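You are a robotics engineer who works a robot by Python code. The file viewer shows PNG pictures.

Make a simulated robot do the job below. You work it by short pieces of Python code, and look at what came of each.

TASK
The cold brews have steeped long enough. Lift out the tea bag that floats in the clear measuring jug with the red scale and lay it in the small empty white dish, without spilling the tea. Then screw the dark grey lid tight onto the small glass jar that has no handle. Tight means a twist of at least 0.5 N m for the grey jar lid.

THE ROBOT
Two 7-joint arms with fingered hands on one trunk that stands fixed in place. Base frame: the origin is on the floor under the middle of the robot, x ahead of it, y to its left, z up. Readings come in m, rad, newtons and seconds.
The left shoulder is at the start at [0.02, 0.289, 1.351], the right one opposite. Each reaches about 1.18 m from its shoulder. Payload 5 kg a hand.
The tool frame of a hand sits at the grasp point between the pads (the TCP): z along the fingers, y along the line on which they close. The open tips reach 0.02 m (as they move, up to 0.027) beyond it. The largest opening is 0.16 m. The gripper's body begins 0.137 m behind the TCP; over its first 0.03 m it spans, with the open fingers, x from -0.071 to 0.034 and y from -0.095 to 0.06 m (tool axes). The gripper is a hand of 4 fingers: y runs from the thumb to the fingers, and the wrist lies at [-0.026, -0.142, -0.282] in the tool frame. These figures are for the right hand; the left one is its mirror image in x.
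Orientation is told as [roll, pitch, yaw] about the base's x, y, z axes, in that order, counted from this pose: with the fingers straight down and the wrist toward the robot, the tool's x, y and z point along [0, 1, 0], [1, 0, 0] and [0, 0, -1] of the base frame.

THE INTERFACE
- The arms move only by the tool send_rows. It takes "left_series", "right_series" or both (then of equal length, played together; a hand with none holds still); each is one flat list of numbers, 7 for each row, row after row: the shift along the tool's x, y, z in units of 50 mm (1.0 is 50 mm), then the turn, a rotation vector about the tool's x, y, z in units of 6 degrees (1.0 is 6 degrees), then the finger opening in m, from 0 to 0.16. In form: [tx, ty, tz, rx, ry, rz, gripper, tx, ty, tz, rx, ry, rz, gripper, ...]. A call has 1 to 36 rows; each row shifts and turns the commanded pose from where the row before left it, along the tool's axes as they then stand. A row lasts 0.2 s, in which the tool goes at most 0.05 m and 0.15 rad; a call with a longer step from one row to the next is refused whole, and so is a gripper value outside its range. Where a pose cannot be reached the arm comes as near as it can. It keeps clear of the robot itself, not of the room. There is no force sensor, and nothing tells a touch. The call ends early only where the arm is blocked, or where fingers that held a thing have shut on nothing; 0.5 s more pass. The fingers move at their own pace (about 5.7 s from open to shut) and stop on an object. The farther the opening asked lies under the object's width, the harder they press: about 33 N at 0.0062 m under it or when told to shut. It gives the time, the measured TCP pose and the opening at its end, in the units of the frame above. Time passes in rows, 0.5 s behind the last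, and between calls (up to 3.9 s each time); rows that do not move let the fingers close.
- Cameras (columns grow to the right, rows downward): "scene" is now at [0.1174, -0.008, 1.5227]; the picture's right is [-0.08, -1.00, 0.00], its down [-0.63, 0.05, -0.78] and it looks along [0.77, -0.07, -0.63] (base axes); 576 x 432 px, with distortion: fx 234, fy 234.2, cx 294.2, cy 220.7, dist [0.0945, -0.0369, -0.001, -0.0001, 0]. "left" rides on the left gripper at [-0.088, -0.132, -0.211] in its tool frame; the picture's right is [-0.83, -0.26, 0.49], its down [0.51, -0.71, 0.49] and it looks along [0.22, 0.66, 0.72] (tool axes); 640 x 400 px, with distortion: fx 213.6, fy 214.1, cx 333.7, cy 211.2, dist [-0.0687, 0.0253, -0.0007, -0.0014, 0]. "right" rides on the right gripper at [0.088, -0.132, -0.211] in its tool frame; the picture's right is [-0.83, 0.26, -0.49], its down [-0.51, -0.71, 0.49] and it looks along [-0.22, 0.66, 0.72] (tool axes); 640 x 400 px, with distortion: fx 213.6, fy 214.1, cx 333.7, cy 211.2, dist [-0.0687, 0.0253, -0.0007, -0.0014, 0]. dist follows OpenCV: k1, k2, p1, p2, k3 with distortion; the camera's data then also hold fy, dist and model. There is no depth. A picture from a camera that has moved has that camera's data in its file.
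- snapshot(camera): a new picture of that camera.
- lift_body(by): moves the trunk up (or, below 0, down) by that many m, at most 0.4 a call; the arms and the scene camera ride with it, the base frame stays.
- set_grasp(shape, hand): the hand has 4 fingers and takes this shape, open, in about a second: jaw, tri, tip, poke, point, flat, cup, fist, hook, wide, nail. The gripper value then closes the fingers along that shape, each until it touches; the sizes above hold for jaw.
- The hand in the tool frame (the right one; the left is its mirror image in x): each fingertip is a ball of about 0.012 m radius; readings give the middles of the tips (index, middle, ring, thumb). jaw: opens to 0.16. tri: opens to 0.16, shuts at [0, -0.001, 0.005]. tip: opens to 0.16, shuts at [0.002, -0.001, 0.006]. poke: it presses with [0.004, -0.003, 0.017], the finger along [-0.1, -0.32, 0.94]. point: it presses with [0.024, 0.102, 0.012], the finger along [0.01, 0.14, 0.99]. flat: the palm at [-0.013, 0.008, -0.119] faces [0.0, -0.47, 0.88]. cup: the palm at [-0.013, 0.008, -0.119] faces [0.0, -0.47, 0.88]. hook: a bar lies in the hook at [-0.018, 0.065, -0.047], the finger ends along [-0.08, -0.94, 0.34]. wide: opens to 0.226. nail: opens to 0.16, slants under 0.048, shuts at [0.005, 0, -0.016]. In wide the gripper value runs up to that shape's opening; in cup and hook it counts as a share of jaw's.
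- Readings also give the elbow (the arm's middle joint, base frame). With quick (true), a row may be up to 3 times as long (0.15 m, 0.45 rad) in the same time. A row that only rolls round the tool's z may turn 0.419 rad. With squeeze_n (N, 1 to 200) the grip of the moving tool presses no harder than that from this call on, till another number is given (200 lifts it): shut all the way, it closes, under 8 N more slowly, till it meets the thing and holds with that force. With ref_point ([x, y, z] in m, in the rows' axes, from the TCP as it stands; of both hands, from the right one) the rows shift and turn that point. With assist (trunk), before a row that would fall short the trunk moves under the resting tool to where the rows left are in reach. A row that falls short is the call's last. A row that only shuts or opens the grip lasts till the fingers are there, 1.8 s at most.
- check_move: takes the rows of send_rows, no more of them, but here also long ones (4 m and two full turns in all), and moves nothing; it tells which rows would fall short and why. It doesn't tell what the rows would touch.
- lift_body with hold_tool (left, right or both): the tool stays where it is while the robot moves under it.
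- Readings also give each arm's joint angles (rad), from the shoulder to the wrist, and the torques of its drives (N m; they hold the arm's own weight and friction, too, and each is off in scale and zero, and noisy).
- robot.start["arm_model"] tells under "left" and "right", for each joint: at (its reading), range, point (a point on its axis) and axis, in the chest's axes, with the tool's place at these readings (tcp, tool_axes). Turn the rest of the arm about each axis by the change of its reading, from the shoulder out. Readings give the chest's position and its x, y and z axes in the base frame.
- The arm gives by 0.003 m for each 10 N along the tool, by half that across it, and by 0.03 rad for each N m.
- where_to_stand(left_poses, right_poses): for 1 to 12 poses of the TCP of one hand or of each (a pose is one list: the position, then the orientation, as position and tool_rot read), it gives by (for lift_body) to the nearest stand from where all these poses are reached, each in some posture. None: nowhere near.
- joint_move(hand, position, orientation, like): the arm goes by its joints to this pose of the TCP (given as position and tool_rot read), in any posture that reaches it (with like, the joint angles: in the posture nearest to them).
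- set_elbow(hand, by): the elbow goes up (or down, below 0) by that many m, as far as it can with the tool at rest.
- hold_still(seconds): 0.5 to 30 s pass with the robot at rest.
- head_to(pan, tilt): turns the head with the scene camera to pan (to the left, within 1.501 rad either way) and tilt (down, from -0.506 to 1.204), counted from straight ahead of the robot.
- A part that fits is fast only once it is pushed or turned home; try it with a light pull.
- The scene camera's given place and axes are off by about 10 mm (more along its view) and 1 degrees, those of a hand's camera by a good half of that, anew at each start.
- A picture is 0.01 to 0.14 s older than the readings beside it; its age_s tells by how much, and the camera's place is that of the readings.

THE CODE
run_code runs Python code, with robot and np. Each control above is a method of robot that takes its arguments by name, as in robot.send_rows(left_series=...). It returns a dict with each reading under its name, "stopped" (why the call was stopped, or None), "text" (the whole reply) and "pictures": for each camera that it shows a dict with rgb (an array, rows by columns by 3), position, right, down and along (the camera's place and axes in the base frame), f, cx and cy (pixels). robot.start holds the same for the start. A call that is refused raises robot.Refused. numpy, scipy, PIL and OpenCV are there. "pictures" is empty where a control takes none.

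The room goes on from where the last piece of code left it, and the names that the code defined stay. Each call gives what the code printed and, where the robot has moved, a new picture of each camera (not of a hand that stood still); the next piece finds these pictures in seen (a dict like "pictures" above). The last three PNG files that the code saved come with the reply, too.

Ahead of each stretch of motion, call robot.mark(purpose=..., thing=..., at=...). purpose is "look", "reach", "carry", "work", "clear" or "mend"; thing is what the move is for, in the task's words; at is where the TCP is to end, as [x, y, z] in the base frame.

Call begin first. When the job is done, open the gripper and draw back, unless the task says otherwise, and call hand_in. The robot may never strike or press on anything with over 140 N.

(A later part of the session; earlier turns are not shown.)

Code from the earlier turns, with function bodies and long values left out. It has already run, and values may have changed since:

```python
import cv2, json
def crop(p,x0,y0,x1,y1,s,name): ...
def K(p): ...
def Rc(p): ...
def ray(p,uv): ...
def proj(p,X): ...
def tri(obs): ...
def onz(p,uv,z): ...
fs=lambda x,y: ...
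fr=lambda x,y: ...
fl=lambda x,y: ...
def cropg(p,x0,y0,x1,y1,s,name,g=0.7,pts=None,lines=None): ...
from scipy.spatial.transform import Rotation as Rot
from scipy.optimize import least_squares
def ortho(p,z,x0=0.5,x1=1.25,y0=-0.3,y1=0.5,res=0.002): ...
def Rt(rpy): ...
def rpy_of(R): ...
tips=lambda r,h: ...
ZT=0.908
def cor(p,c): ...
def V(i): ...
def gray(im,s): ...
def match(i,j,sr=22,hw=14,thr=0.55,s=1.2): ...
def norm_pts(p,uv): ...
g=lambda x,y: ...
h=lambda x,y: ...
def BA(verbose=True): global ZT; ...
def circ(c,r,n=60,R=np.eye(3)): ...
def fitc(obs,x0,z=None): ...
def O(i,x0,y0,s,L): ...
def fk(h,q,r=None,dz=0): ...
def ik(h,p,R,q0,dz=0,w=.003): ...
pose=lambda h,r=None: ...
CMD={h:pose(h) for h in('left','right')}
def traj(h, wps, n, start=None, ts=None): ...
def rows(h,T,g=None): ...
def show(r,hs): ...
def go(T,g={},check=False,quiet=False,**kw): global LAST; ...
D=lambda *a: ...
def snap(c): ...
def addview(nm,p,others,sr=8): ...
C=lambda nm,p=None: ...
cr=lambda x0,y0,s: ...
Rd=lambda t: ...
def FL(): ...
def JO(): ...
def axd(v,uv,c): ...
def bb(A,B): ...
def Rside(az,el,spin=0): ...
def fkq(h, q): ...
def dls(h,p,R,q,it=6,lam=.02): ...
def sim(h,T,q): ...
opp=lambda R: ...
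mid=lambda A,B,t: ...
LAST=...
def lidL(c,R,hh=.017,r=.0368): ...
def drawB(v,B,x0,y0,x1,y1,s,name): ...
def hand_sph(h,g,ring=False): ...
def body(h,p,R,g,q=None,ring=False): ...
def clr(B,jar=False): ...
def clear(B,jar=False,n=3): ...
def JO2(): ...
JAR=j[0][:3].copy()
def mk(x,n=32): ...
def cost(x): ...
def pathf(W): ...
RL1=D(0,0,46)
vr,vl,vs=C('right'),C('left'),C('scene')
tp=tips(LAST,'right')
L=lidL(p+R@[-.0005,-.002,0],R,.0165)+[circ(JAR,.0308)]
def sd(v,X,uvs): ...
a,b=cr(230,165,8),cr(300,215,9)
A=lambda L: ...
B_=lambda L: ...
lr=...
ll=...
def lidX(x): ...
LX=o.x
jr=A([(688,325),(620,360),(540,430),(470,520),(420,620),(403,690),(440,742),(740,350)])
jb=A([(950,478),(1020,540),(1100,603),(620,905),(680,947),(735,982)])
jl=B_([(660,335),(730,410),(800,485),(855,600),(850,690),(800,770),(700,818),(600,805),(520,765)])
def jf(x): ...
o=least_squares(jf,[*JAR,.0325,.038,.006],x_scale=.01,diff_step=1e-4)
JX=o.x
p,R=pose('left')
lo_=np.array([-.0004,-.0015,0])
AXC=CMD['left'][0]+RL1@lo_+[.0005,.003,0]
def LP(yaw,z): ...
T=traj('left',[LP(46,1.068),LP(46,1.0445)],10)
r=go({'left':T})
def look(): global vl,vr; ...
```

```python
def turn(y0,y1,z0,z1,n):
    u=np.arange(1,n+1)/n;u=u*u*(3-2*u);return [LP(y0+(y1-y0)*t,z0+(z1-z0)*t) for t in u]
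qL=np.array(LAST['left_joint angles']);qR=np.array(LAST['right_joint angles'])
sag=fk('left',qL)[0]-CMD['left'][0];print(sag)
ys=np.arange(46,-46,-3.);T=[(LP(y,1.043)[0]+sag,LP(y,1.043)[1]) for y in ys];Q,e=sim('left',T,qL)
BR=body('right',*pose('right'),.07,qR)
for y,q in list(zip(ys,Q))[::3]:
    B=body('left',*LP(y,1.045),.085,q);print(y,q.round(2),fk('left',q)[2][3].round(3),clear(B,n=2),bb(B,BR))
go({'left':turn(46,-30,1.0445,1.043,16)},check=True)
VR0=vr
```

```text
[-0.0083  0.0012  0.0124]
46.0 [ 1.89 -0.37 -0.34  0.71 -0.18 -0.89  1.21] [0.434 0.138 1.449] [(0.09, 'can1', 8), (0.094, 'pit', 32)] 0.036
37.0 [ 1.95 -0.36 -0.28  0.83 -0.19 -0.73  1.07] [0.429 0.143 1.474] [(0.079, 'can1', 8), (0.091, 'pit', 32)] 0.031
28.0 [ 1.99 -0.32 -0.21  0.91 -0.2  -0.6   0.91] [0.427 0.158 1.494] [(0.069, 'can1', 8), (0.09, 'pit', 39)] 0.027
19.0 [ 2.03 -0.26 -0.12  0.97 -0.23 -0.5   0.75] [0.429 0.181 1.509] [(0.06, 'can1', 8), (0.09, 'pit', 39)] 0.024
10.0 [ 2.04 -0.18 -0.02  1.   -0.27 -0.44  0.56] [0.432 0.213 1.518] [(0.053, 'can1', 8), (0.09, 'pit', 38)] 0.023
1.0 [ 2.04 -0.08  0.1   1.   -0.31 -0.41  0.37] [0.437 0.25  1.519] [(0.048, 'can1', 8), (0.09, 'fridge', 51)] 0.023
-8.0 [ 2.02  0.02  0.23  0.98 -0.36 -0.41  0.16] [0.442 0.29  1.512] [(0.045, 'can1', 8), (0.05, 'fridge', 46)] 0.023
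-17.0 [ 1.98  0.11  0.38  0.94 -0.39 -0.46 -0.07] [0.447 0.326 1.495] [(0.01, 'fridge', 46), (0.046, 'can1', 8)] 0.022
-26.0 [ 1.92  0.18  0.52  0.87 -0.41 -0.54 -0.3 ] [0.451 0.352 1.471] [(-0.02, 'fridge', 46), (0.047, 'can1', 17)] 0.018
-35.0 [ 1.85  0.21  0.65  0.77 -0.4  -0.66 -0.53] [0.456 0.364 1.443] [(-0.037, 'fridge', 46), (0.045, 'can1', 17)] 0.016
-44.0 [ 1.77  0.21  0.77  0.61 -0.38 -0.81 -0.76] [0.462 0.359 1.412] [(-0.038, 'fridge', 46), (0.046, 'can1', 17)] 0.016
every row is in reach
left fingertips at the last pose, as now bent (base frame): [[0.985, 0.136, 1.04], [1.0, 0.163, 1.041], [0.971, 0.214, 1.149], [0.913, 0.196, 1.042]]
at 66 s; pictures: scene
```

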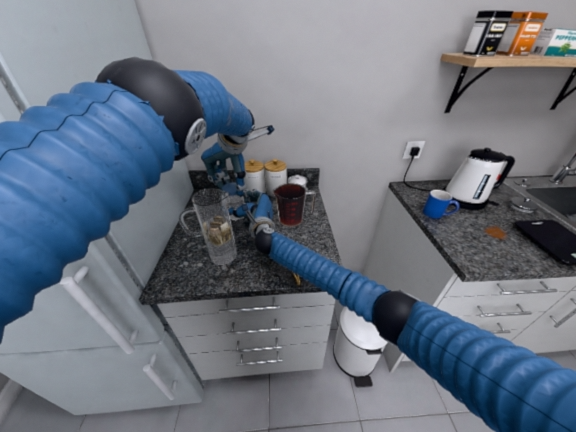

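```python
T=turn(46,-8,1.0445,1.0432,11)
robot.mark(purpose='work',thing='dark grey lid, screw it onto the jar',at=T[-1][0].tolist())
r=go({'left':T},squeeze_n=22);show(r,['right']);look()
print(clear(body('left',*pose('left'),.07,r['left_joint angles'])))
```

```text
left [0.9552 0.1724 1.0479] [ 0.3  0.  -7.9] open 0.064 err mm [-1.6  0.1  4.7] rot err [ 0.0059 -0.0008  0.0016]
  q [2.023, 0.023, 0.248, 1.002, -0.428, -0.401, 0.211] tau [50.89, 0.12, 4.28, -19.98, 0.33, 2.99, 0.37] elbow [0.4348, 0.2893, 1.513]
  tips [[-0.014, 0.0432, 0.0066], [0.0149, 0.043, 0.0063], [0.0452, -0.0073, -0.1033], [-0.0004, -0.0496, 0.005]]
t 68.5 stopped None chest [0.0134, 0.0019, 1.3489]
right [0.9534 0.1672 0.9782] [ 76.8   0.1 -37.6] open 0.068 err mm [-1.  -0.6  0.3] rot err [-0.0017  0.0026 -0.0015]
  q [0.834, -0.005, 2.108, 1.016, -0.607, 0.583, -0.358] tau [53.97, -13.64, 12.43, 36.39, -2.64, -2.14, -0.32] elbow [0.3632, -0.2552, 1.0642]
  tips [[0.0159, 0.044, 0.0056], [-0.0153, 0.0451, 0.0058], [-0.0455, -0.0077, -0.1028], [-0.0007, -0.0508, 0.0054]]
t 68.5 stopped None chest [0.0134, 0.0019, 1.3489]
[(0.047, 'fridge', 46), (0.052, 'can1', 8), (0.097, 'pit', 38)]
at 68 s; pictures: scene, left, a.png, b.png
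```

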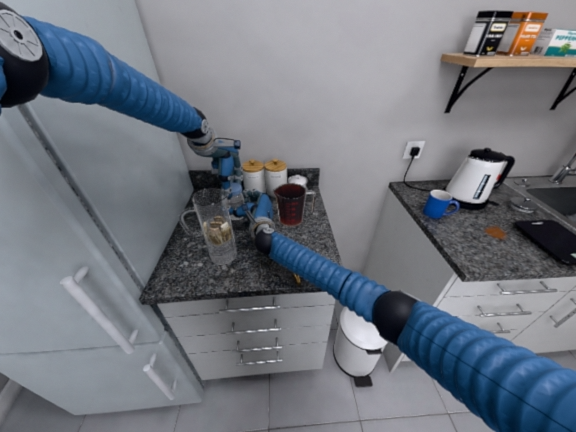

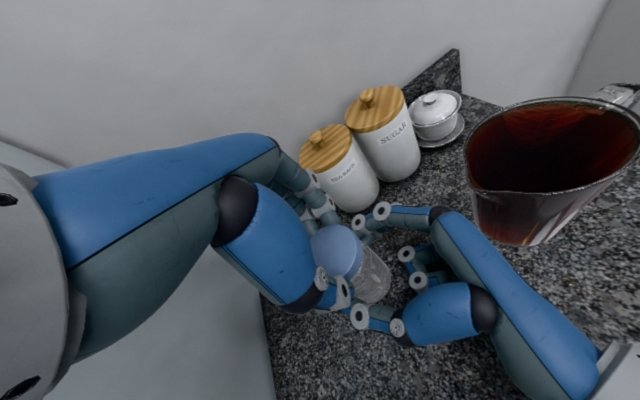

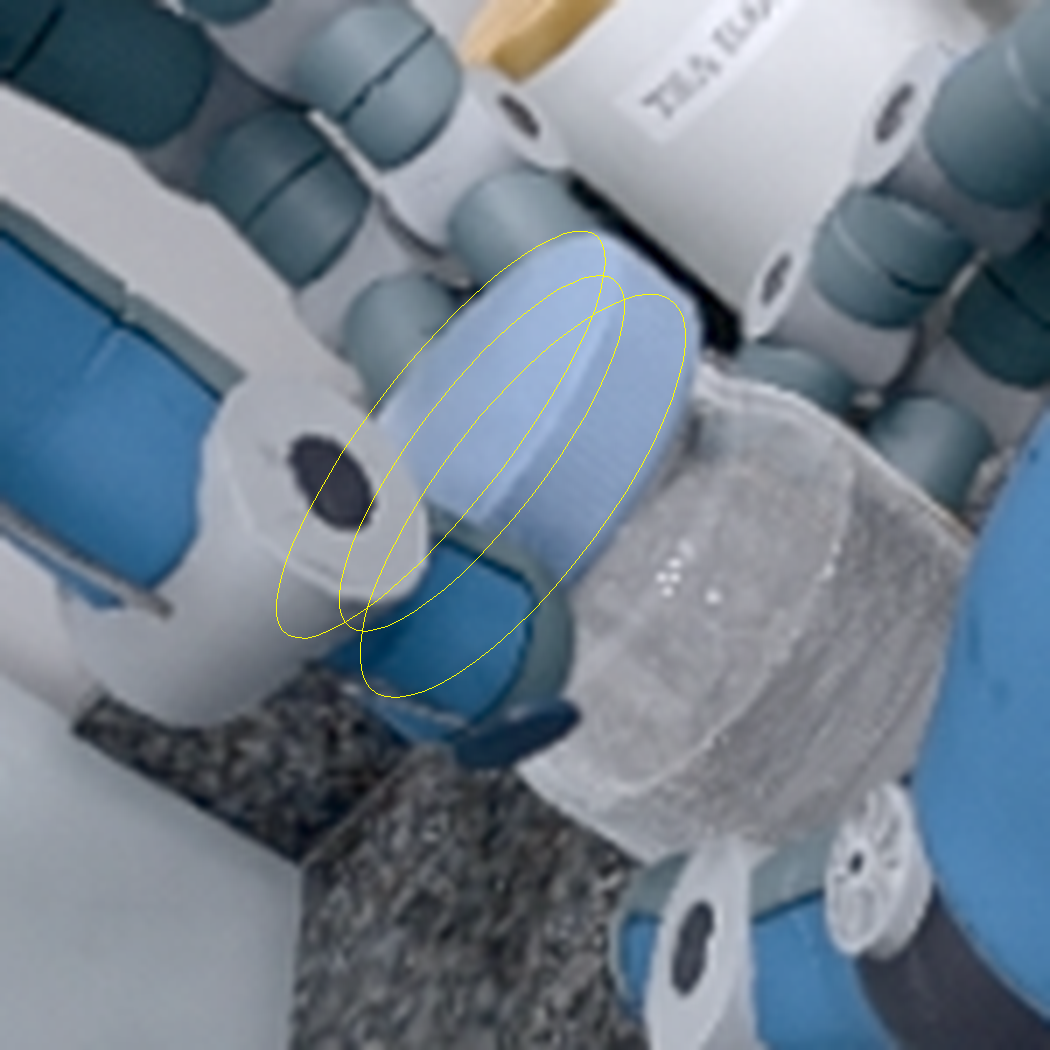

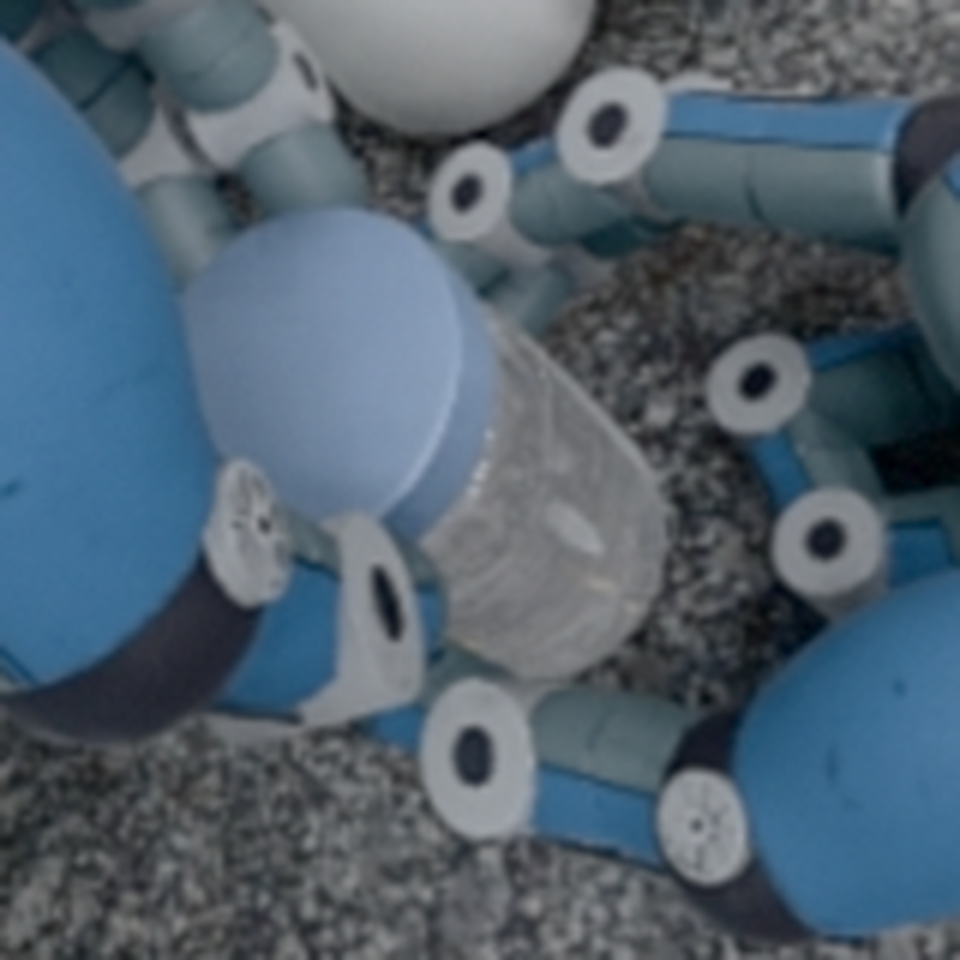

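```python
YAW=-8;ZC=1.0432;TOT=54;HIST=[vr]
def stroke(z,y0=54,y1=-11,sq=20,n=11):
    global YAW,ZC,TOT
    Tb=[CMD['left']]+turn(YAW,y0,ZC,z,12);Tt=turn(y0,y1,z,z-.0016,12)
    T=Tb+[Tb[-1]]+Tt;g=[.086]*13+[0.]*13
    Q,e=sim('left',[(p+sag,R) for p,R in T],LAST['left_joint angles']);c=clear(body('left',*T[-1],.07,Q[-1]),n=1);print('sim',e,c,Q[12].round(2))
    txt=robot.check_move(left_series=rows('left',T,g))['text']
    if c[0][0]<.025 or not txt.startswith('every row'): print(txt);return
    robot.mark(purpose='work',thing='dark grey lid, screw it onto the jar',at=T[-1][0].tolist())
    r=go({'left':T},{'left':g},squeeze_n=sq);show(r,['right']);YAW=y1;ZC=z-.0016;TOT+=y0-y1;print('total',TOT,clear(body('left',*pose('left'),.07,r['left_joint angles']),n=1))
    look();HIST.append(vr)
stroke(1.0445)
```

```text
sim 4.093794052440382e-07 [(0.032, 'fridge', 46)] [ 1.82 -0.36 -0.35  0.56 -0.21 -1.06  1.34]
left [0.9539 0.1743 1.0464] [ -0.2  -0.1 -11. ] open 0.0641 err mm [-2.9  2.   3.5] rot err [-0.0041 -0.0002 -0.    ]
  q [2.007, 0.073, 0.321, 1.0, -0.475, -0.408, 0.15] tau [52.28, -1.96, 6.44, -19.38, 0.52, 3.33, 0.15] elbow [0.44, 0.3102, 1.5094]
  tips [[-0.0164, 0.0451, 0.0071], [0.0164, 0.0439, 0.0068], [0.0452, -0.0073, -0.1033], [-0.0001, -0.0478, 0.0054]]
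t 76.3 stopped None chest [0.0139, 0.0019, 1.3508]
right [0.9534 0.1671 0.978 ] [ 76.8  -0.1 -37.6] open 0.0679 err mm [-1.  -0.7  0.1] rot err [-0.0029  0.001  -0.0015]
  q [0.833, -0.005, 2.108, 1.016, -0.614, 0.581, -0.354] tau [53.62, -13.8, 13.58, 35.56, -2.67, -2.46, -0.23] elbow [0.3628, -0.2583, 1.0631]
  tips [[0.0159, 0.044, 0.0056], [-0.0153, 0.0451, 0.0058], [-0.0455, -0.0077, -0.1028], [0.0008, -0.0515, 0.0051]]
t 76.3 stopped None chest [0.0139, 0.0019, 1.3508]
total 119 [(0.025, 'fridge', 46)]
at 76 s; pictures: scene, left, a.png, b.png
```

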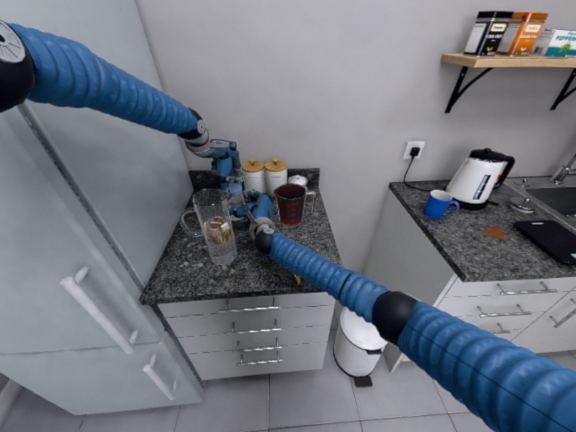

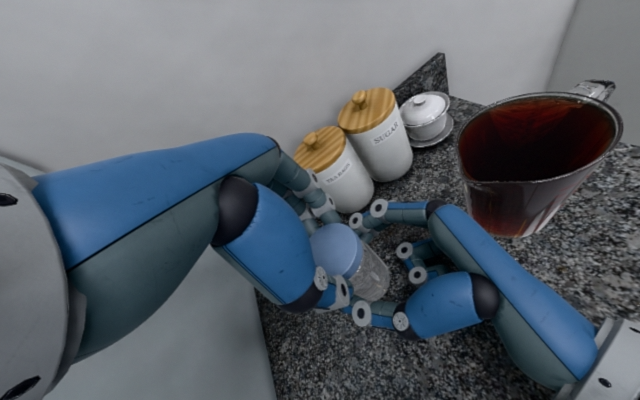

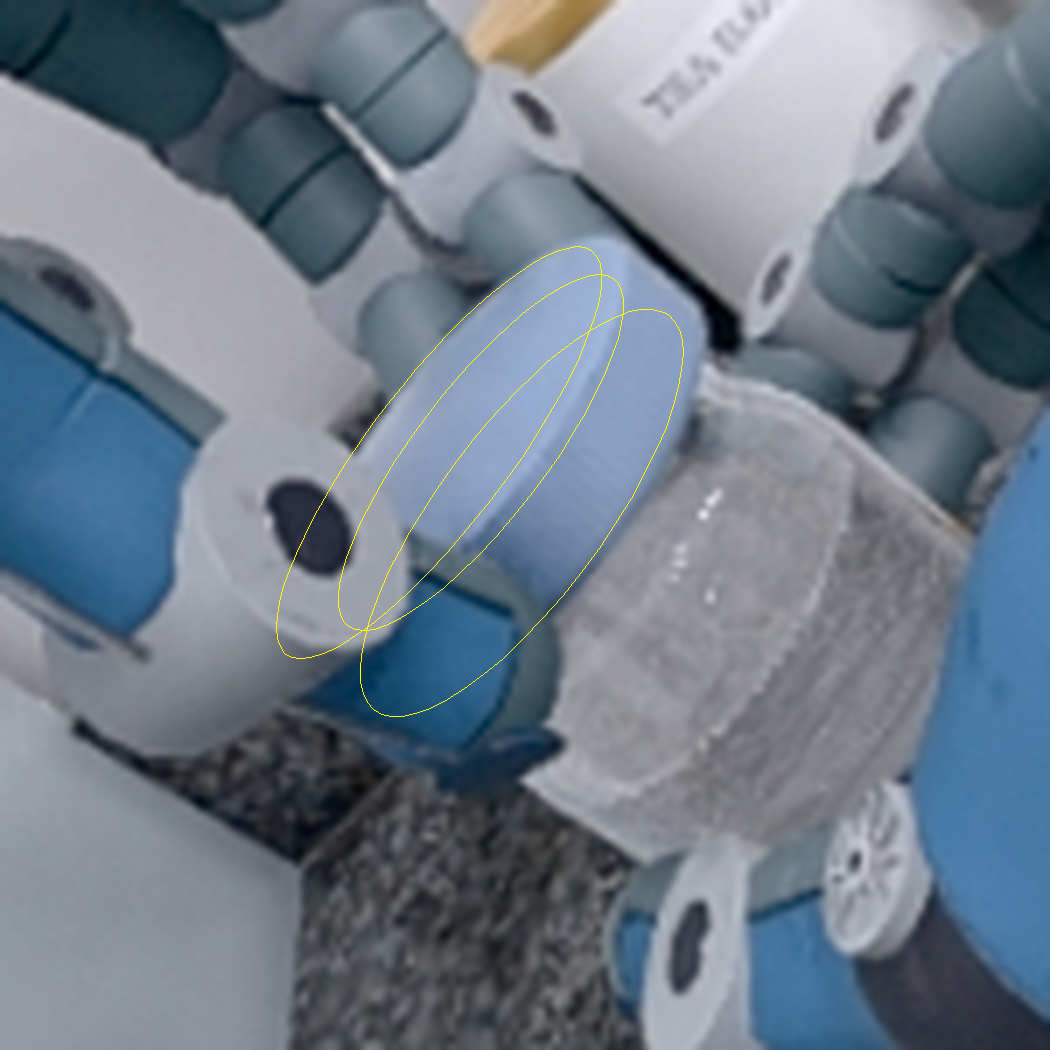

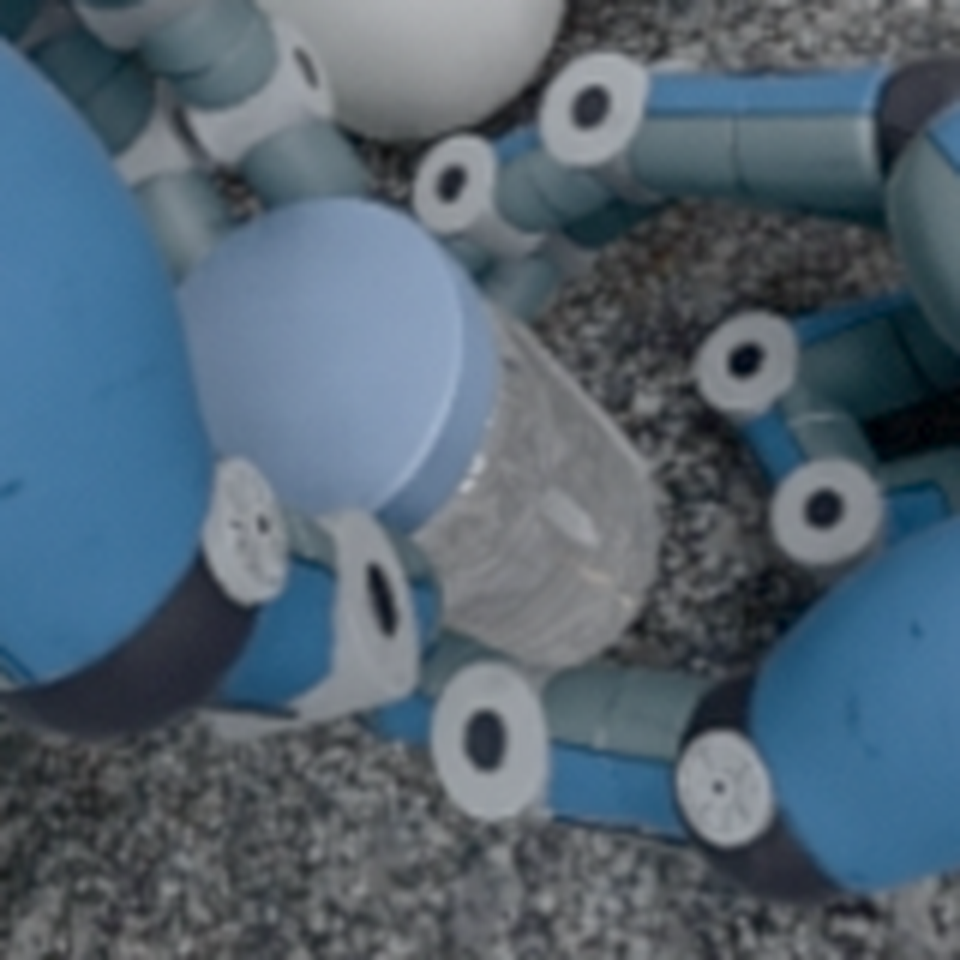

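```python
stroke(1.044,56,-7)
```

```text
sim 9.654885150892009e-07 [(0.048, 'fridge', 46)] [ 1.8  -0.35 -0.33  0.51 -0.24 -1.1   1.38]
left [0.9533 0.1738 1.0457] [ 0.  -0.3 -7.1] open 0.0644 err mm [-3.5  1.4  3.3] rot err [-0.0007 -0.006  -0.0018]
  q [2.025, 0.026, 0.25, 1.018, -0.456, -0.387, 0.251] tau [54.4, -1.56, 6.22, -21.34, 0.56, 3.52, 0.19] elbow [0.4379, 0.2904, 1.5183]
  tips [[-0.0158, 0.0447, 0.006], [0.0151, 0.0436, 0.0062], [0.0451, -0.0069, -0.1018], [-0.0001, -0.0478, 0.0054]]
t 84.1 stopped None chest [0.0128, 0.0012, 1.3496]
right [0.9534 0.1673 0.9785] [ 76.8  -0.1 -37.6] open 0.0667 err mm [-1.  -0.5  0.6] rot err [-0.0035  0.0002 -0.0025]
  q [0.833, -0.007, 2.108, 1.016, -0.616, 0.583, -0.351] tau [51.1, -13.46, 12.42, 34.5, -2.41, -1.69, -0.49] elbow [0.363, -0.2566, 1.0625]
  tips [[0.015, 0.0447, 0.0054], [-0.0153, 0.0451, 0.0058], [-0.0455, -0.0077, -0.1028], [-0.0002, -0.0521, 0.0048]]
t 84.1 stopped None chest [0.0128, 0.0012, 1.3496]
total 182 [(0.047, 'fridge', 46)]
at 84 s; pictures: scene, left, a.png, b.png
```

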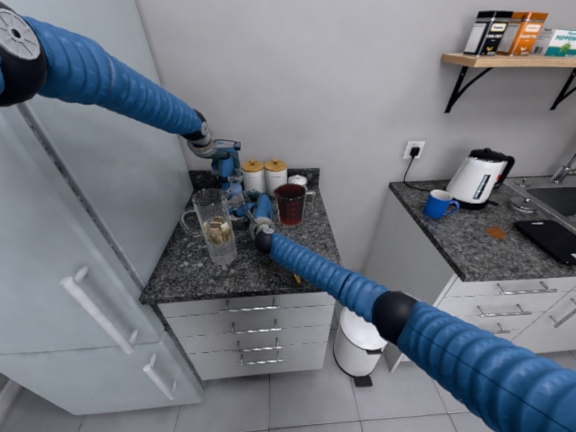

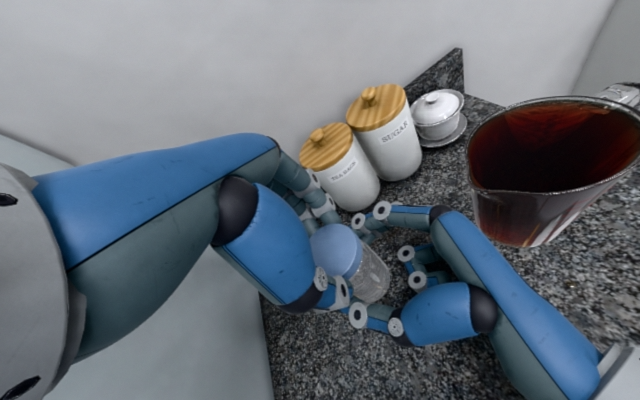

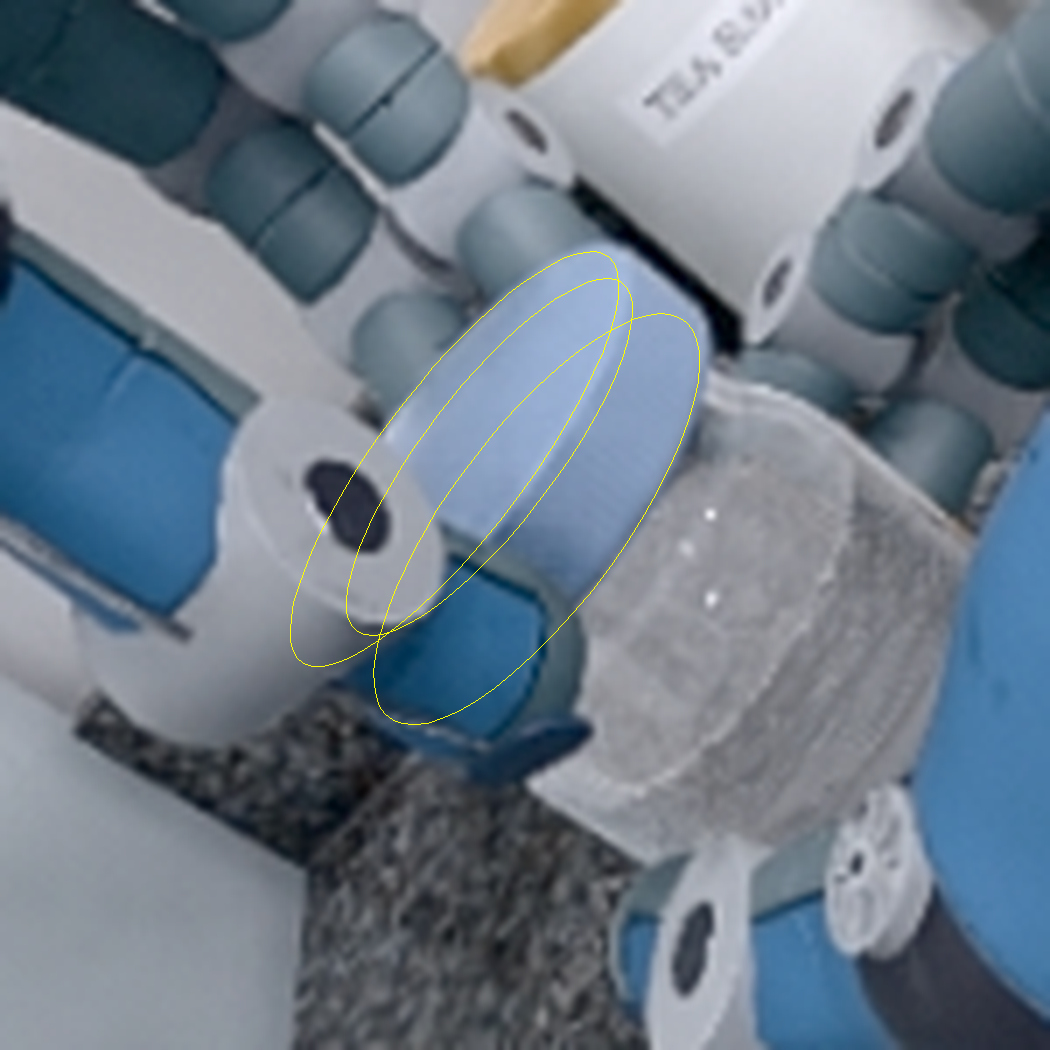

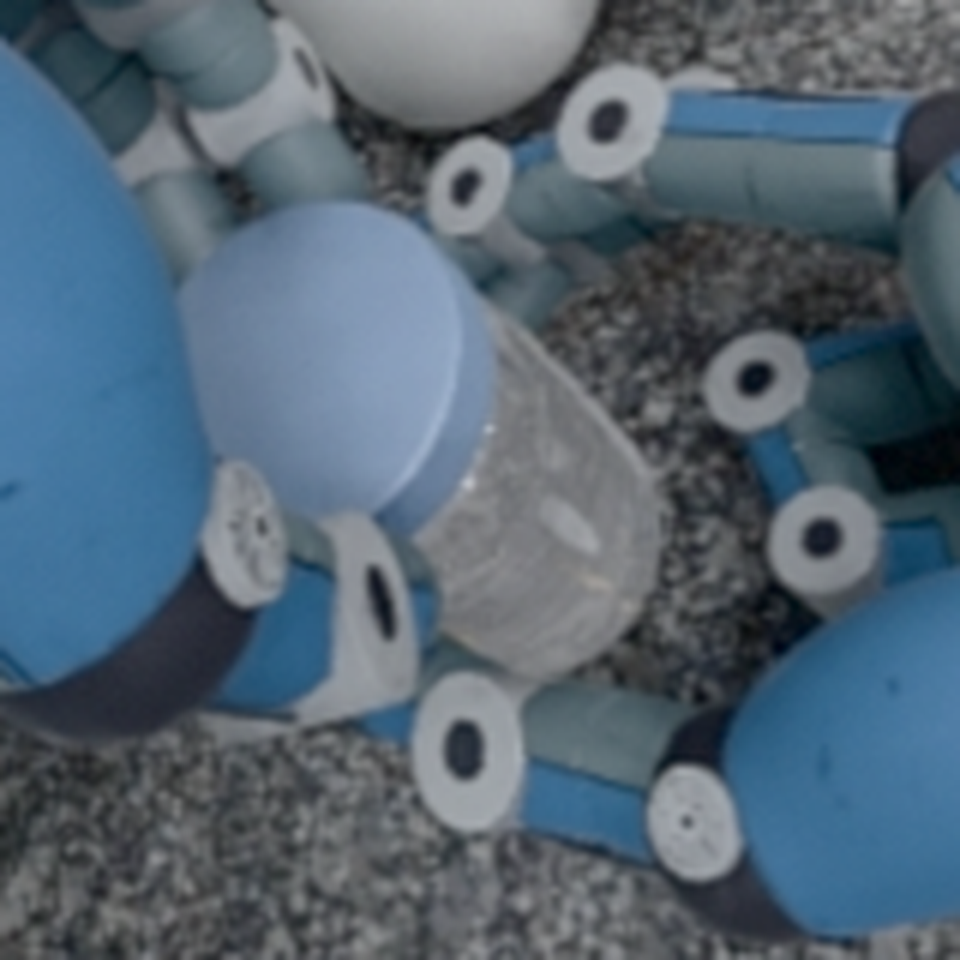

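```python
stroke(1.0433,56,-7)
```

```text
sim 1.1336428023318108e-06 [(0.049, 'fridge', 46)] [ 1.79 -0.35 -0.33  0.5  -0.24 -1.11  1.37]
left [0.9543 0.1728 1.0453] [ 0.3 -0.2 -7.1] open 0.066 err mm [-2.5  0.4  3.6] rot err [ 0.0046 -0.0036 -0.0018]
  q [2.025, 0.01, 0.227, 1.007, -0.407, -0.393, 0.222] tau [54.43, -1.11, 3.7, -21.34, 0.54, 3.91, 0.38] elbow [0.4377, 0.2857, 1.5179]
  tips [[-0.0157, 0.0453, 0.0045], [0.0164, 0.0452, 0.0061], [0.0449, -0.0062, -0.1026], [0.0005, -0.0479, 0.0043]]
t 91.6 stopped None chest [0.0126, 0.0011, 1.3496]
right [0.9536 0.1668 0.9784] [ 76.9   0.  -37.6] open 0.0667 err mm [-0.8 -1.   0.5] rot err [-0.0007  0.0006 -0.0025]
  q [0.834, -0.005, 2.108, 1.014, -0.613, 0.583, -0.353] tau [51.6, -14.65, 12.22, 33.31, -2.52, -2.16, -0.38] elbow [0.363, -0.2566, 1.0625]
  tips [[0.015, 0.0447, 0.0054], [-0.0158, 0.0443, 0.0055], [-0.0455, -0.0077, -0.1028], [-0.0002, -0.0521, 0.0048]]
t 91.6 stopped None chest [0.0126, 0.0011, 1.3496]
total 245 [(0.052, 'can1', 8)]
at 92 s; pictures: scene, a.png, b.png
```

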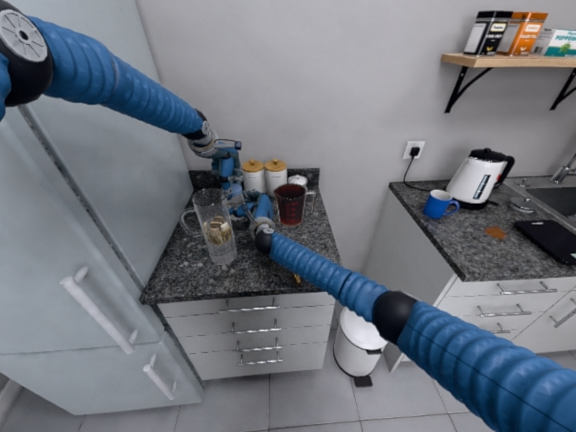

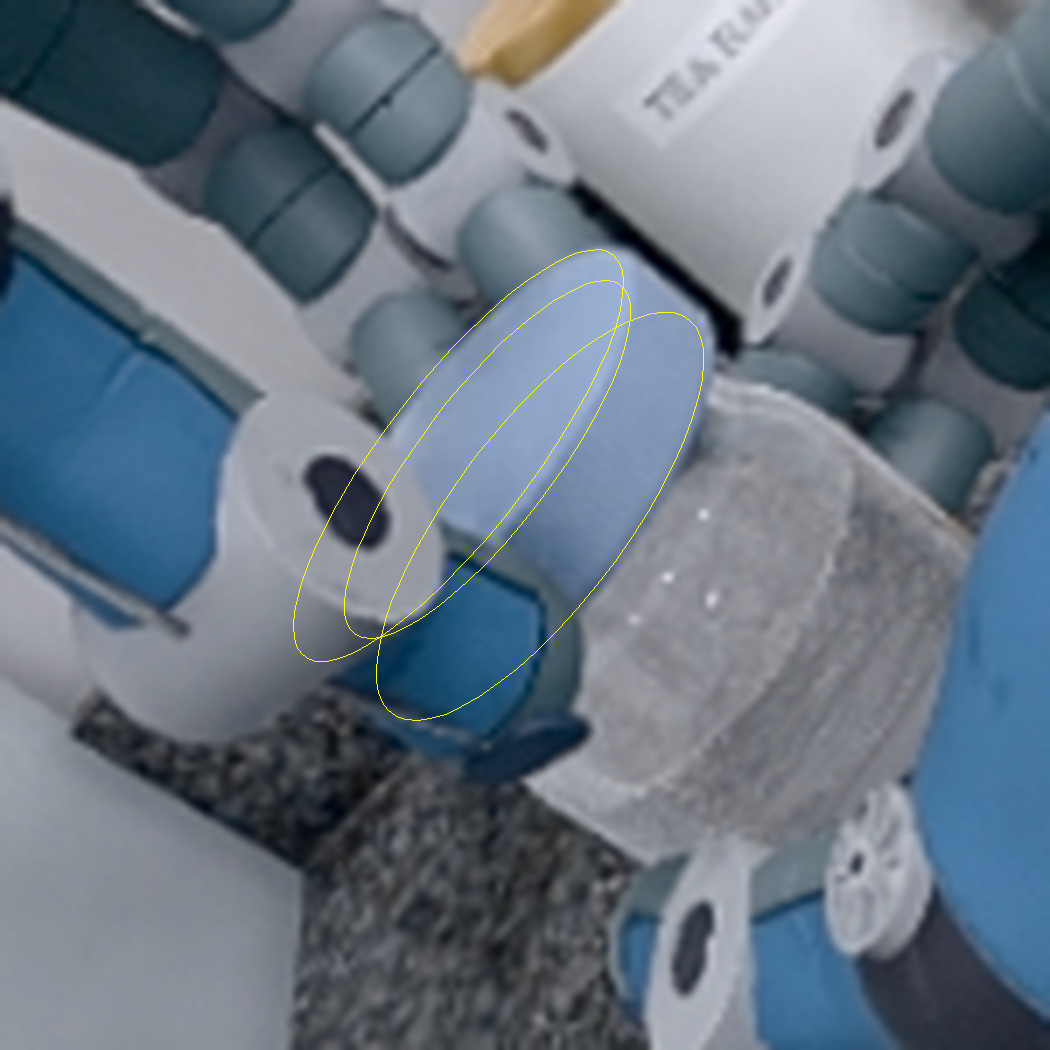

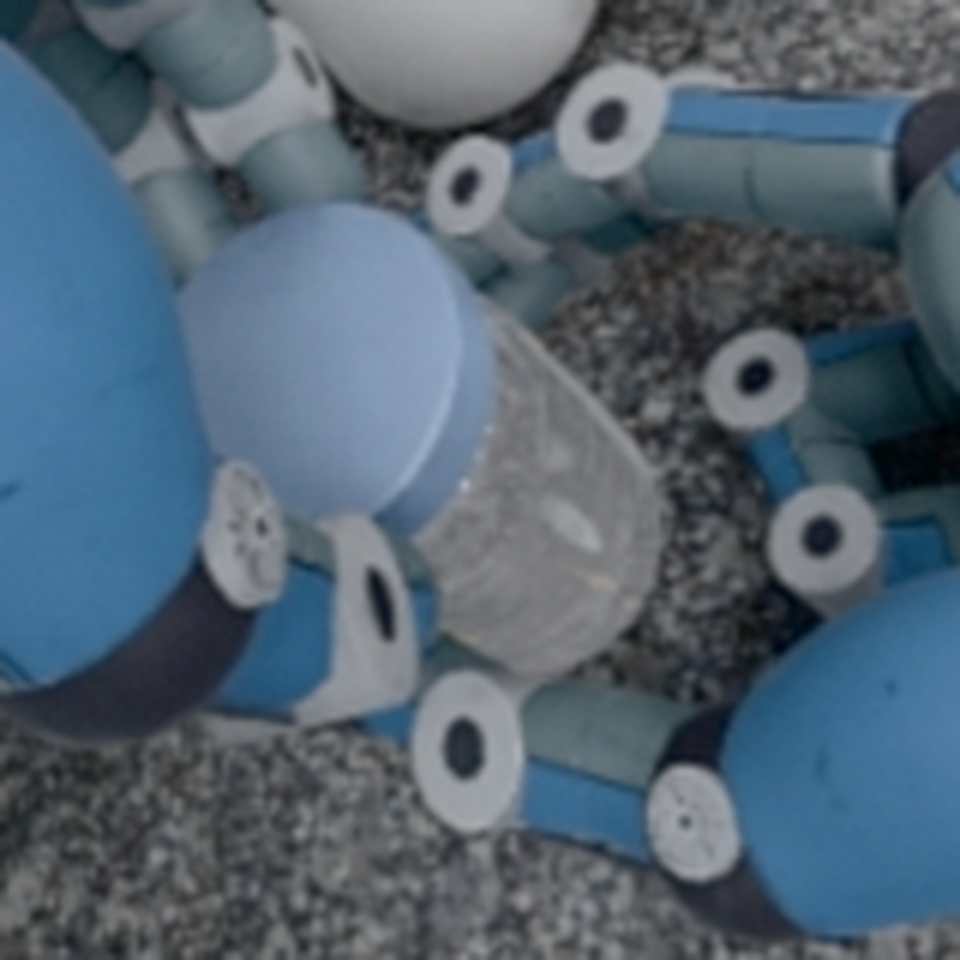

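```python
def twist():
    e=lambda h:Rot.from_matrix(pose(h)[1]@CMD[h][1].T).as_rotvec()[2]
    t=np.array(LAST['left_fingertips']);u=np.array(LAST['right_fingertips'])
    print('tot',TOT,'yaw',YAW,'lagL %.4f lagR %.4f'%(e('left'),e('right')),'tauL',LAST['left_joint torques'][4:],'tauR',LAST['right_joint torques'][4:],'tipx',t[[0,1,3],0],'Rtipz',u[[0,1,3],2],LAST['left_opening'],LAST['right_opening'],LAST['stopped'])
    return e('left'),LAST['left_joint torques'][6]
def more(d,n=4,**kw):
    global YAW,ZC,TOT
    go({'left':turn(YAW,YAW-d,ZC,ZC-d*2e-5,n)},quiet=True,**kw);YAW-=d;ZC-=d*2e-5;TOT+=d;return twist()
def stroke2(z,y0=56,d=21,sq=22):
    global YAW,ZC,TOT
    Tb=[CMD['left']]+turn(YAW,y0,ZC,z,12);T=Tb+[Tb[-1]]+turn(y0,y0-d,z,z-d*2e-5,5)
    robot.mark(purpose='work',thing='dark grey lid, screw it tight',at=T[-1][0].tolist())
    go({'left':T},{'left':[.086]*13+[0.]*6},squeeze_n=sq,quiet=True);YAW=y0-d;ZC=z-d*2e-5;TOT+=d;lag,t7=twist()
    while YAW-d>=-7 and lag<.009 and t7>-.1 and not LAST['stopped']: lag,t7=more(d,5)
    look();HIST.append(vr)
stroke2(1.0427)
```

```text
tot 266 yaw 35 lagL -0.0019 lagR -0.0025 tauL [-1.08, 2.67, 0.25] tauR [-2.45, -1.46, -0.44] tipx [-0.0147  0.0147 -0.0016] Rtipz [0.0054 0.0055 0.0048] 0.0669 0.067 None
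tot 287 yaw 14 lagL -0.0043 lagR -0.0025 tauL [-0.11, 3.59, 0.29] tauR [-2.34, -2.05, -0.56] tipx [-0.0147  0.0153 -0.0016] Rtipz [0.0054 0.0055 0.0048] 0.0668 0.067 None
tot 308 yaw -7 lagL -0.0008 lagR 0.0015 tauL [0.57, 4.18, 0.51] tauR [-2.49, -2.07, -0.57] tipx [-0.0147  0.0163  0.0009] Rtipz [0.0054 0.0055 0.0048] 0.0664 0.067 None
at 101 s; pictures: scene, a.png, b.png
```

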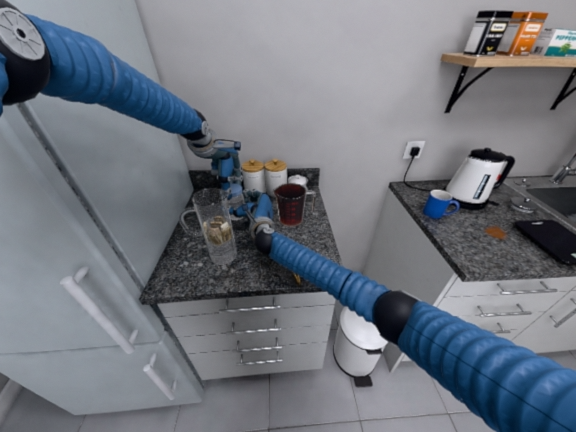

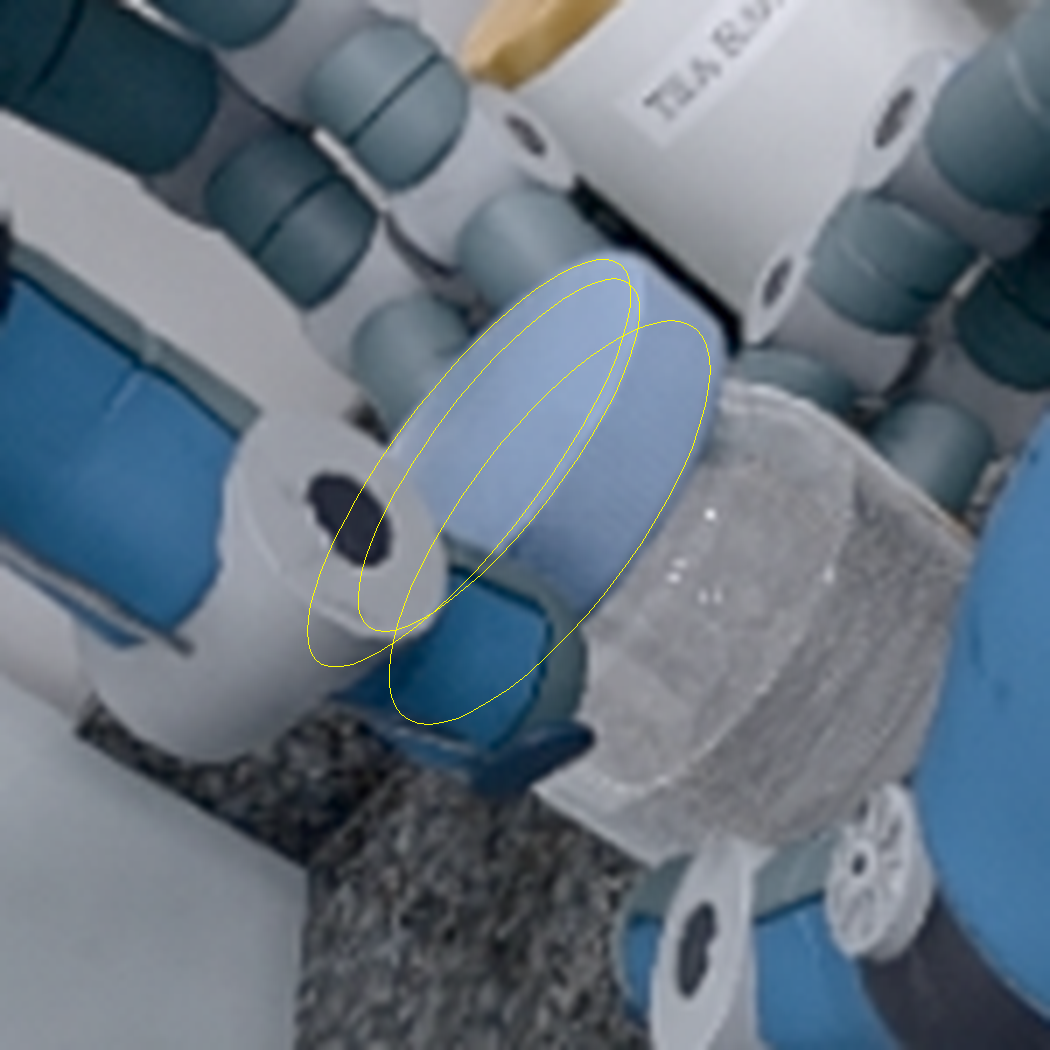

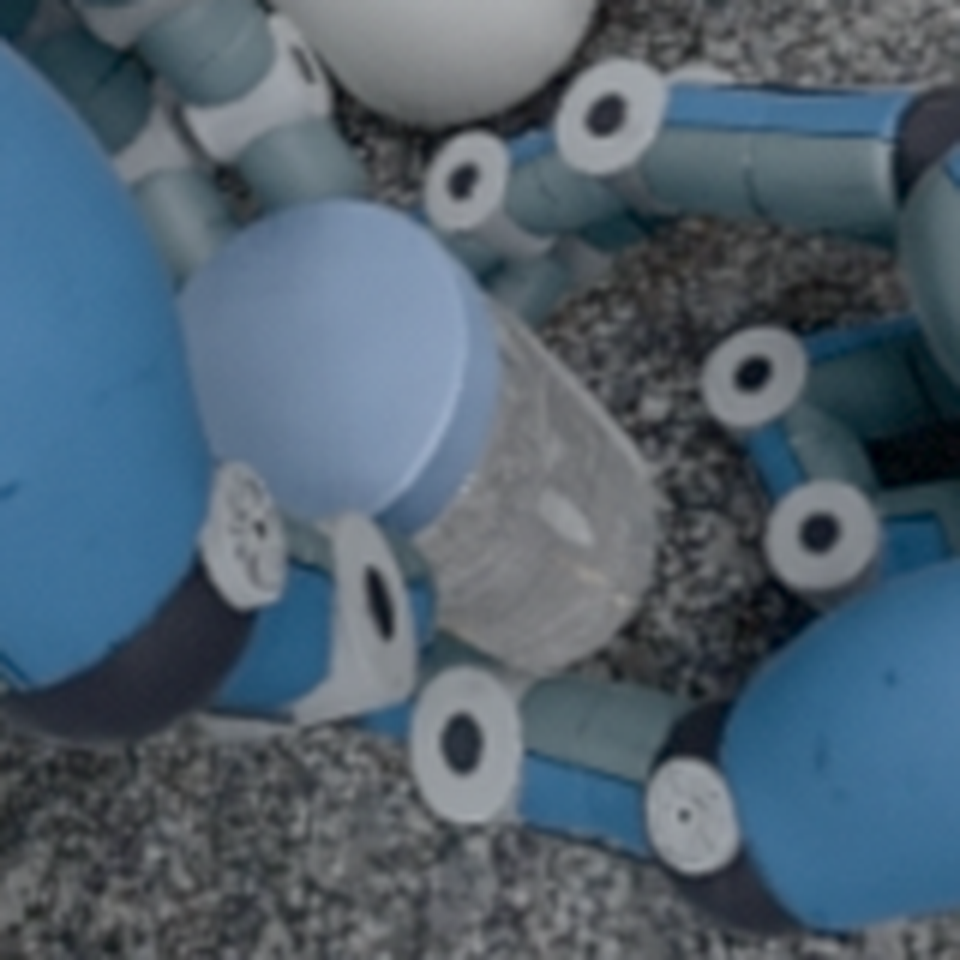

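```python
stroke2(1.0418)
```

```text
tot 329 yaw 35 lagL -0.0009 lagR -0.0025 tauL [-1.58, 2.82, 0.1] tauR [-2.31, -1.82, -0.6] tipx [-0.0147  0.0163 -0.0004] Rtipz [0.0054 0.0058 0.0048] 0.0664 0.0677 None
tot 350 yaw 14 lagL 0.0147 lagR -0.0145 tauL [-0.48, 4.01, 0.02] tauR [-2.33, -2.83, -0.82] tipx [-0.0147  0.0156 -0.0031] Rtipz [0.0054 0.0066 0.0052] 0.0662 0.0674 None
at 109 s; pictures: scene, left, a.png, b.png
```

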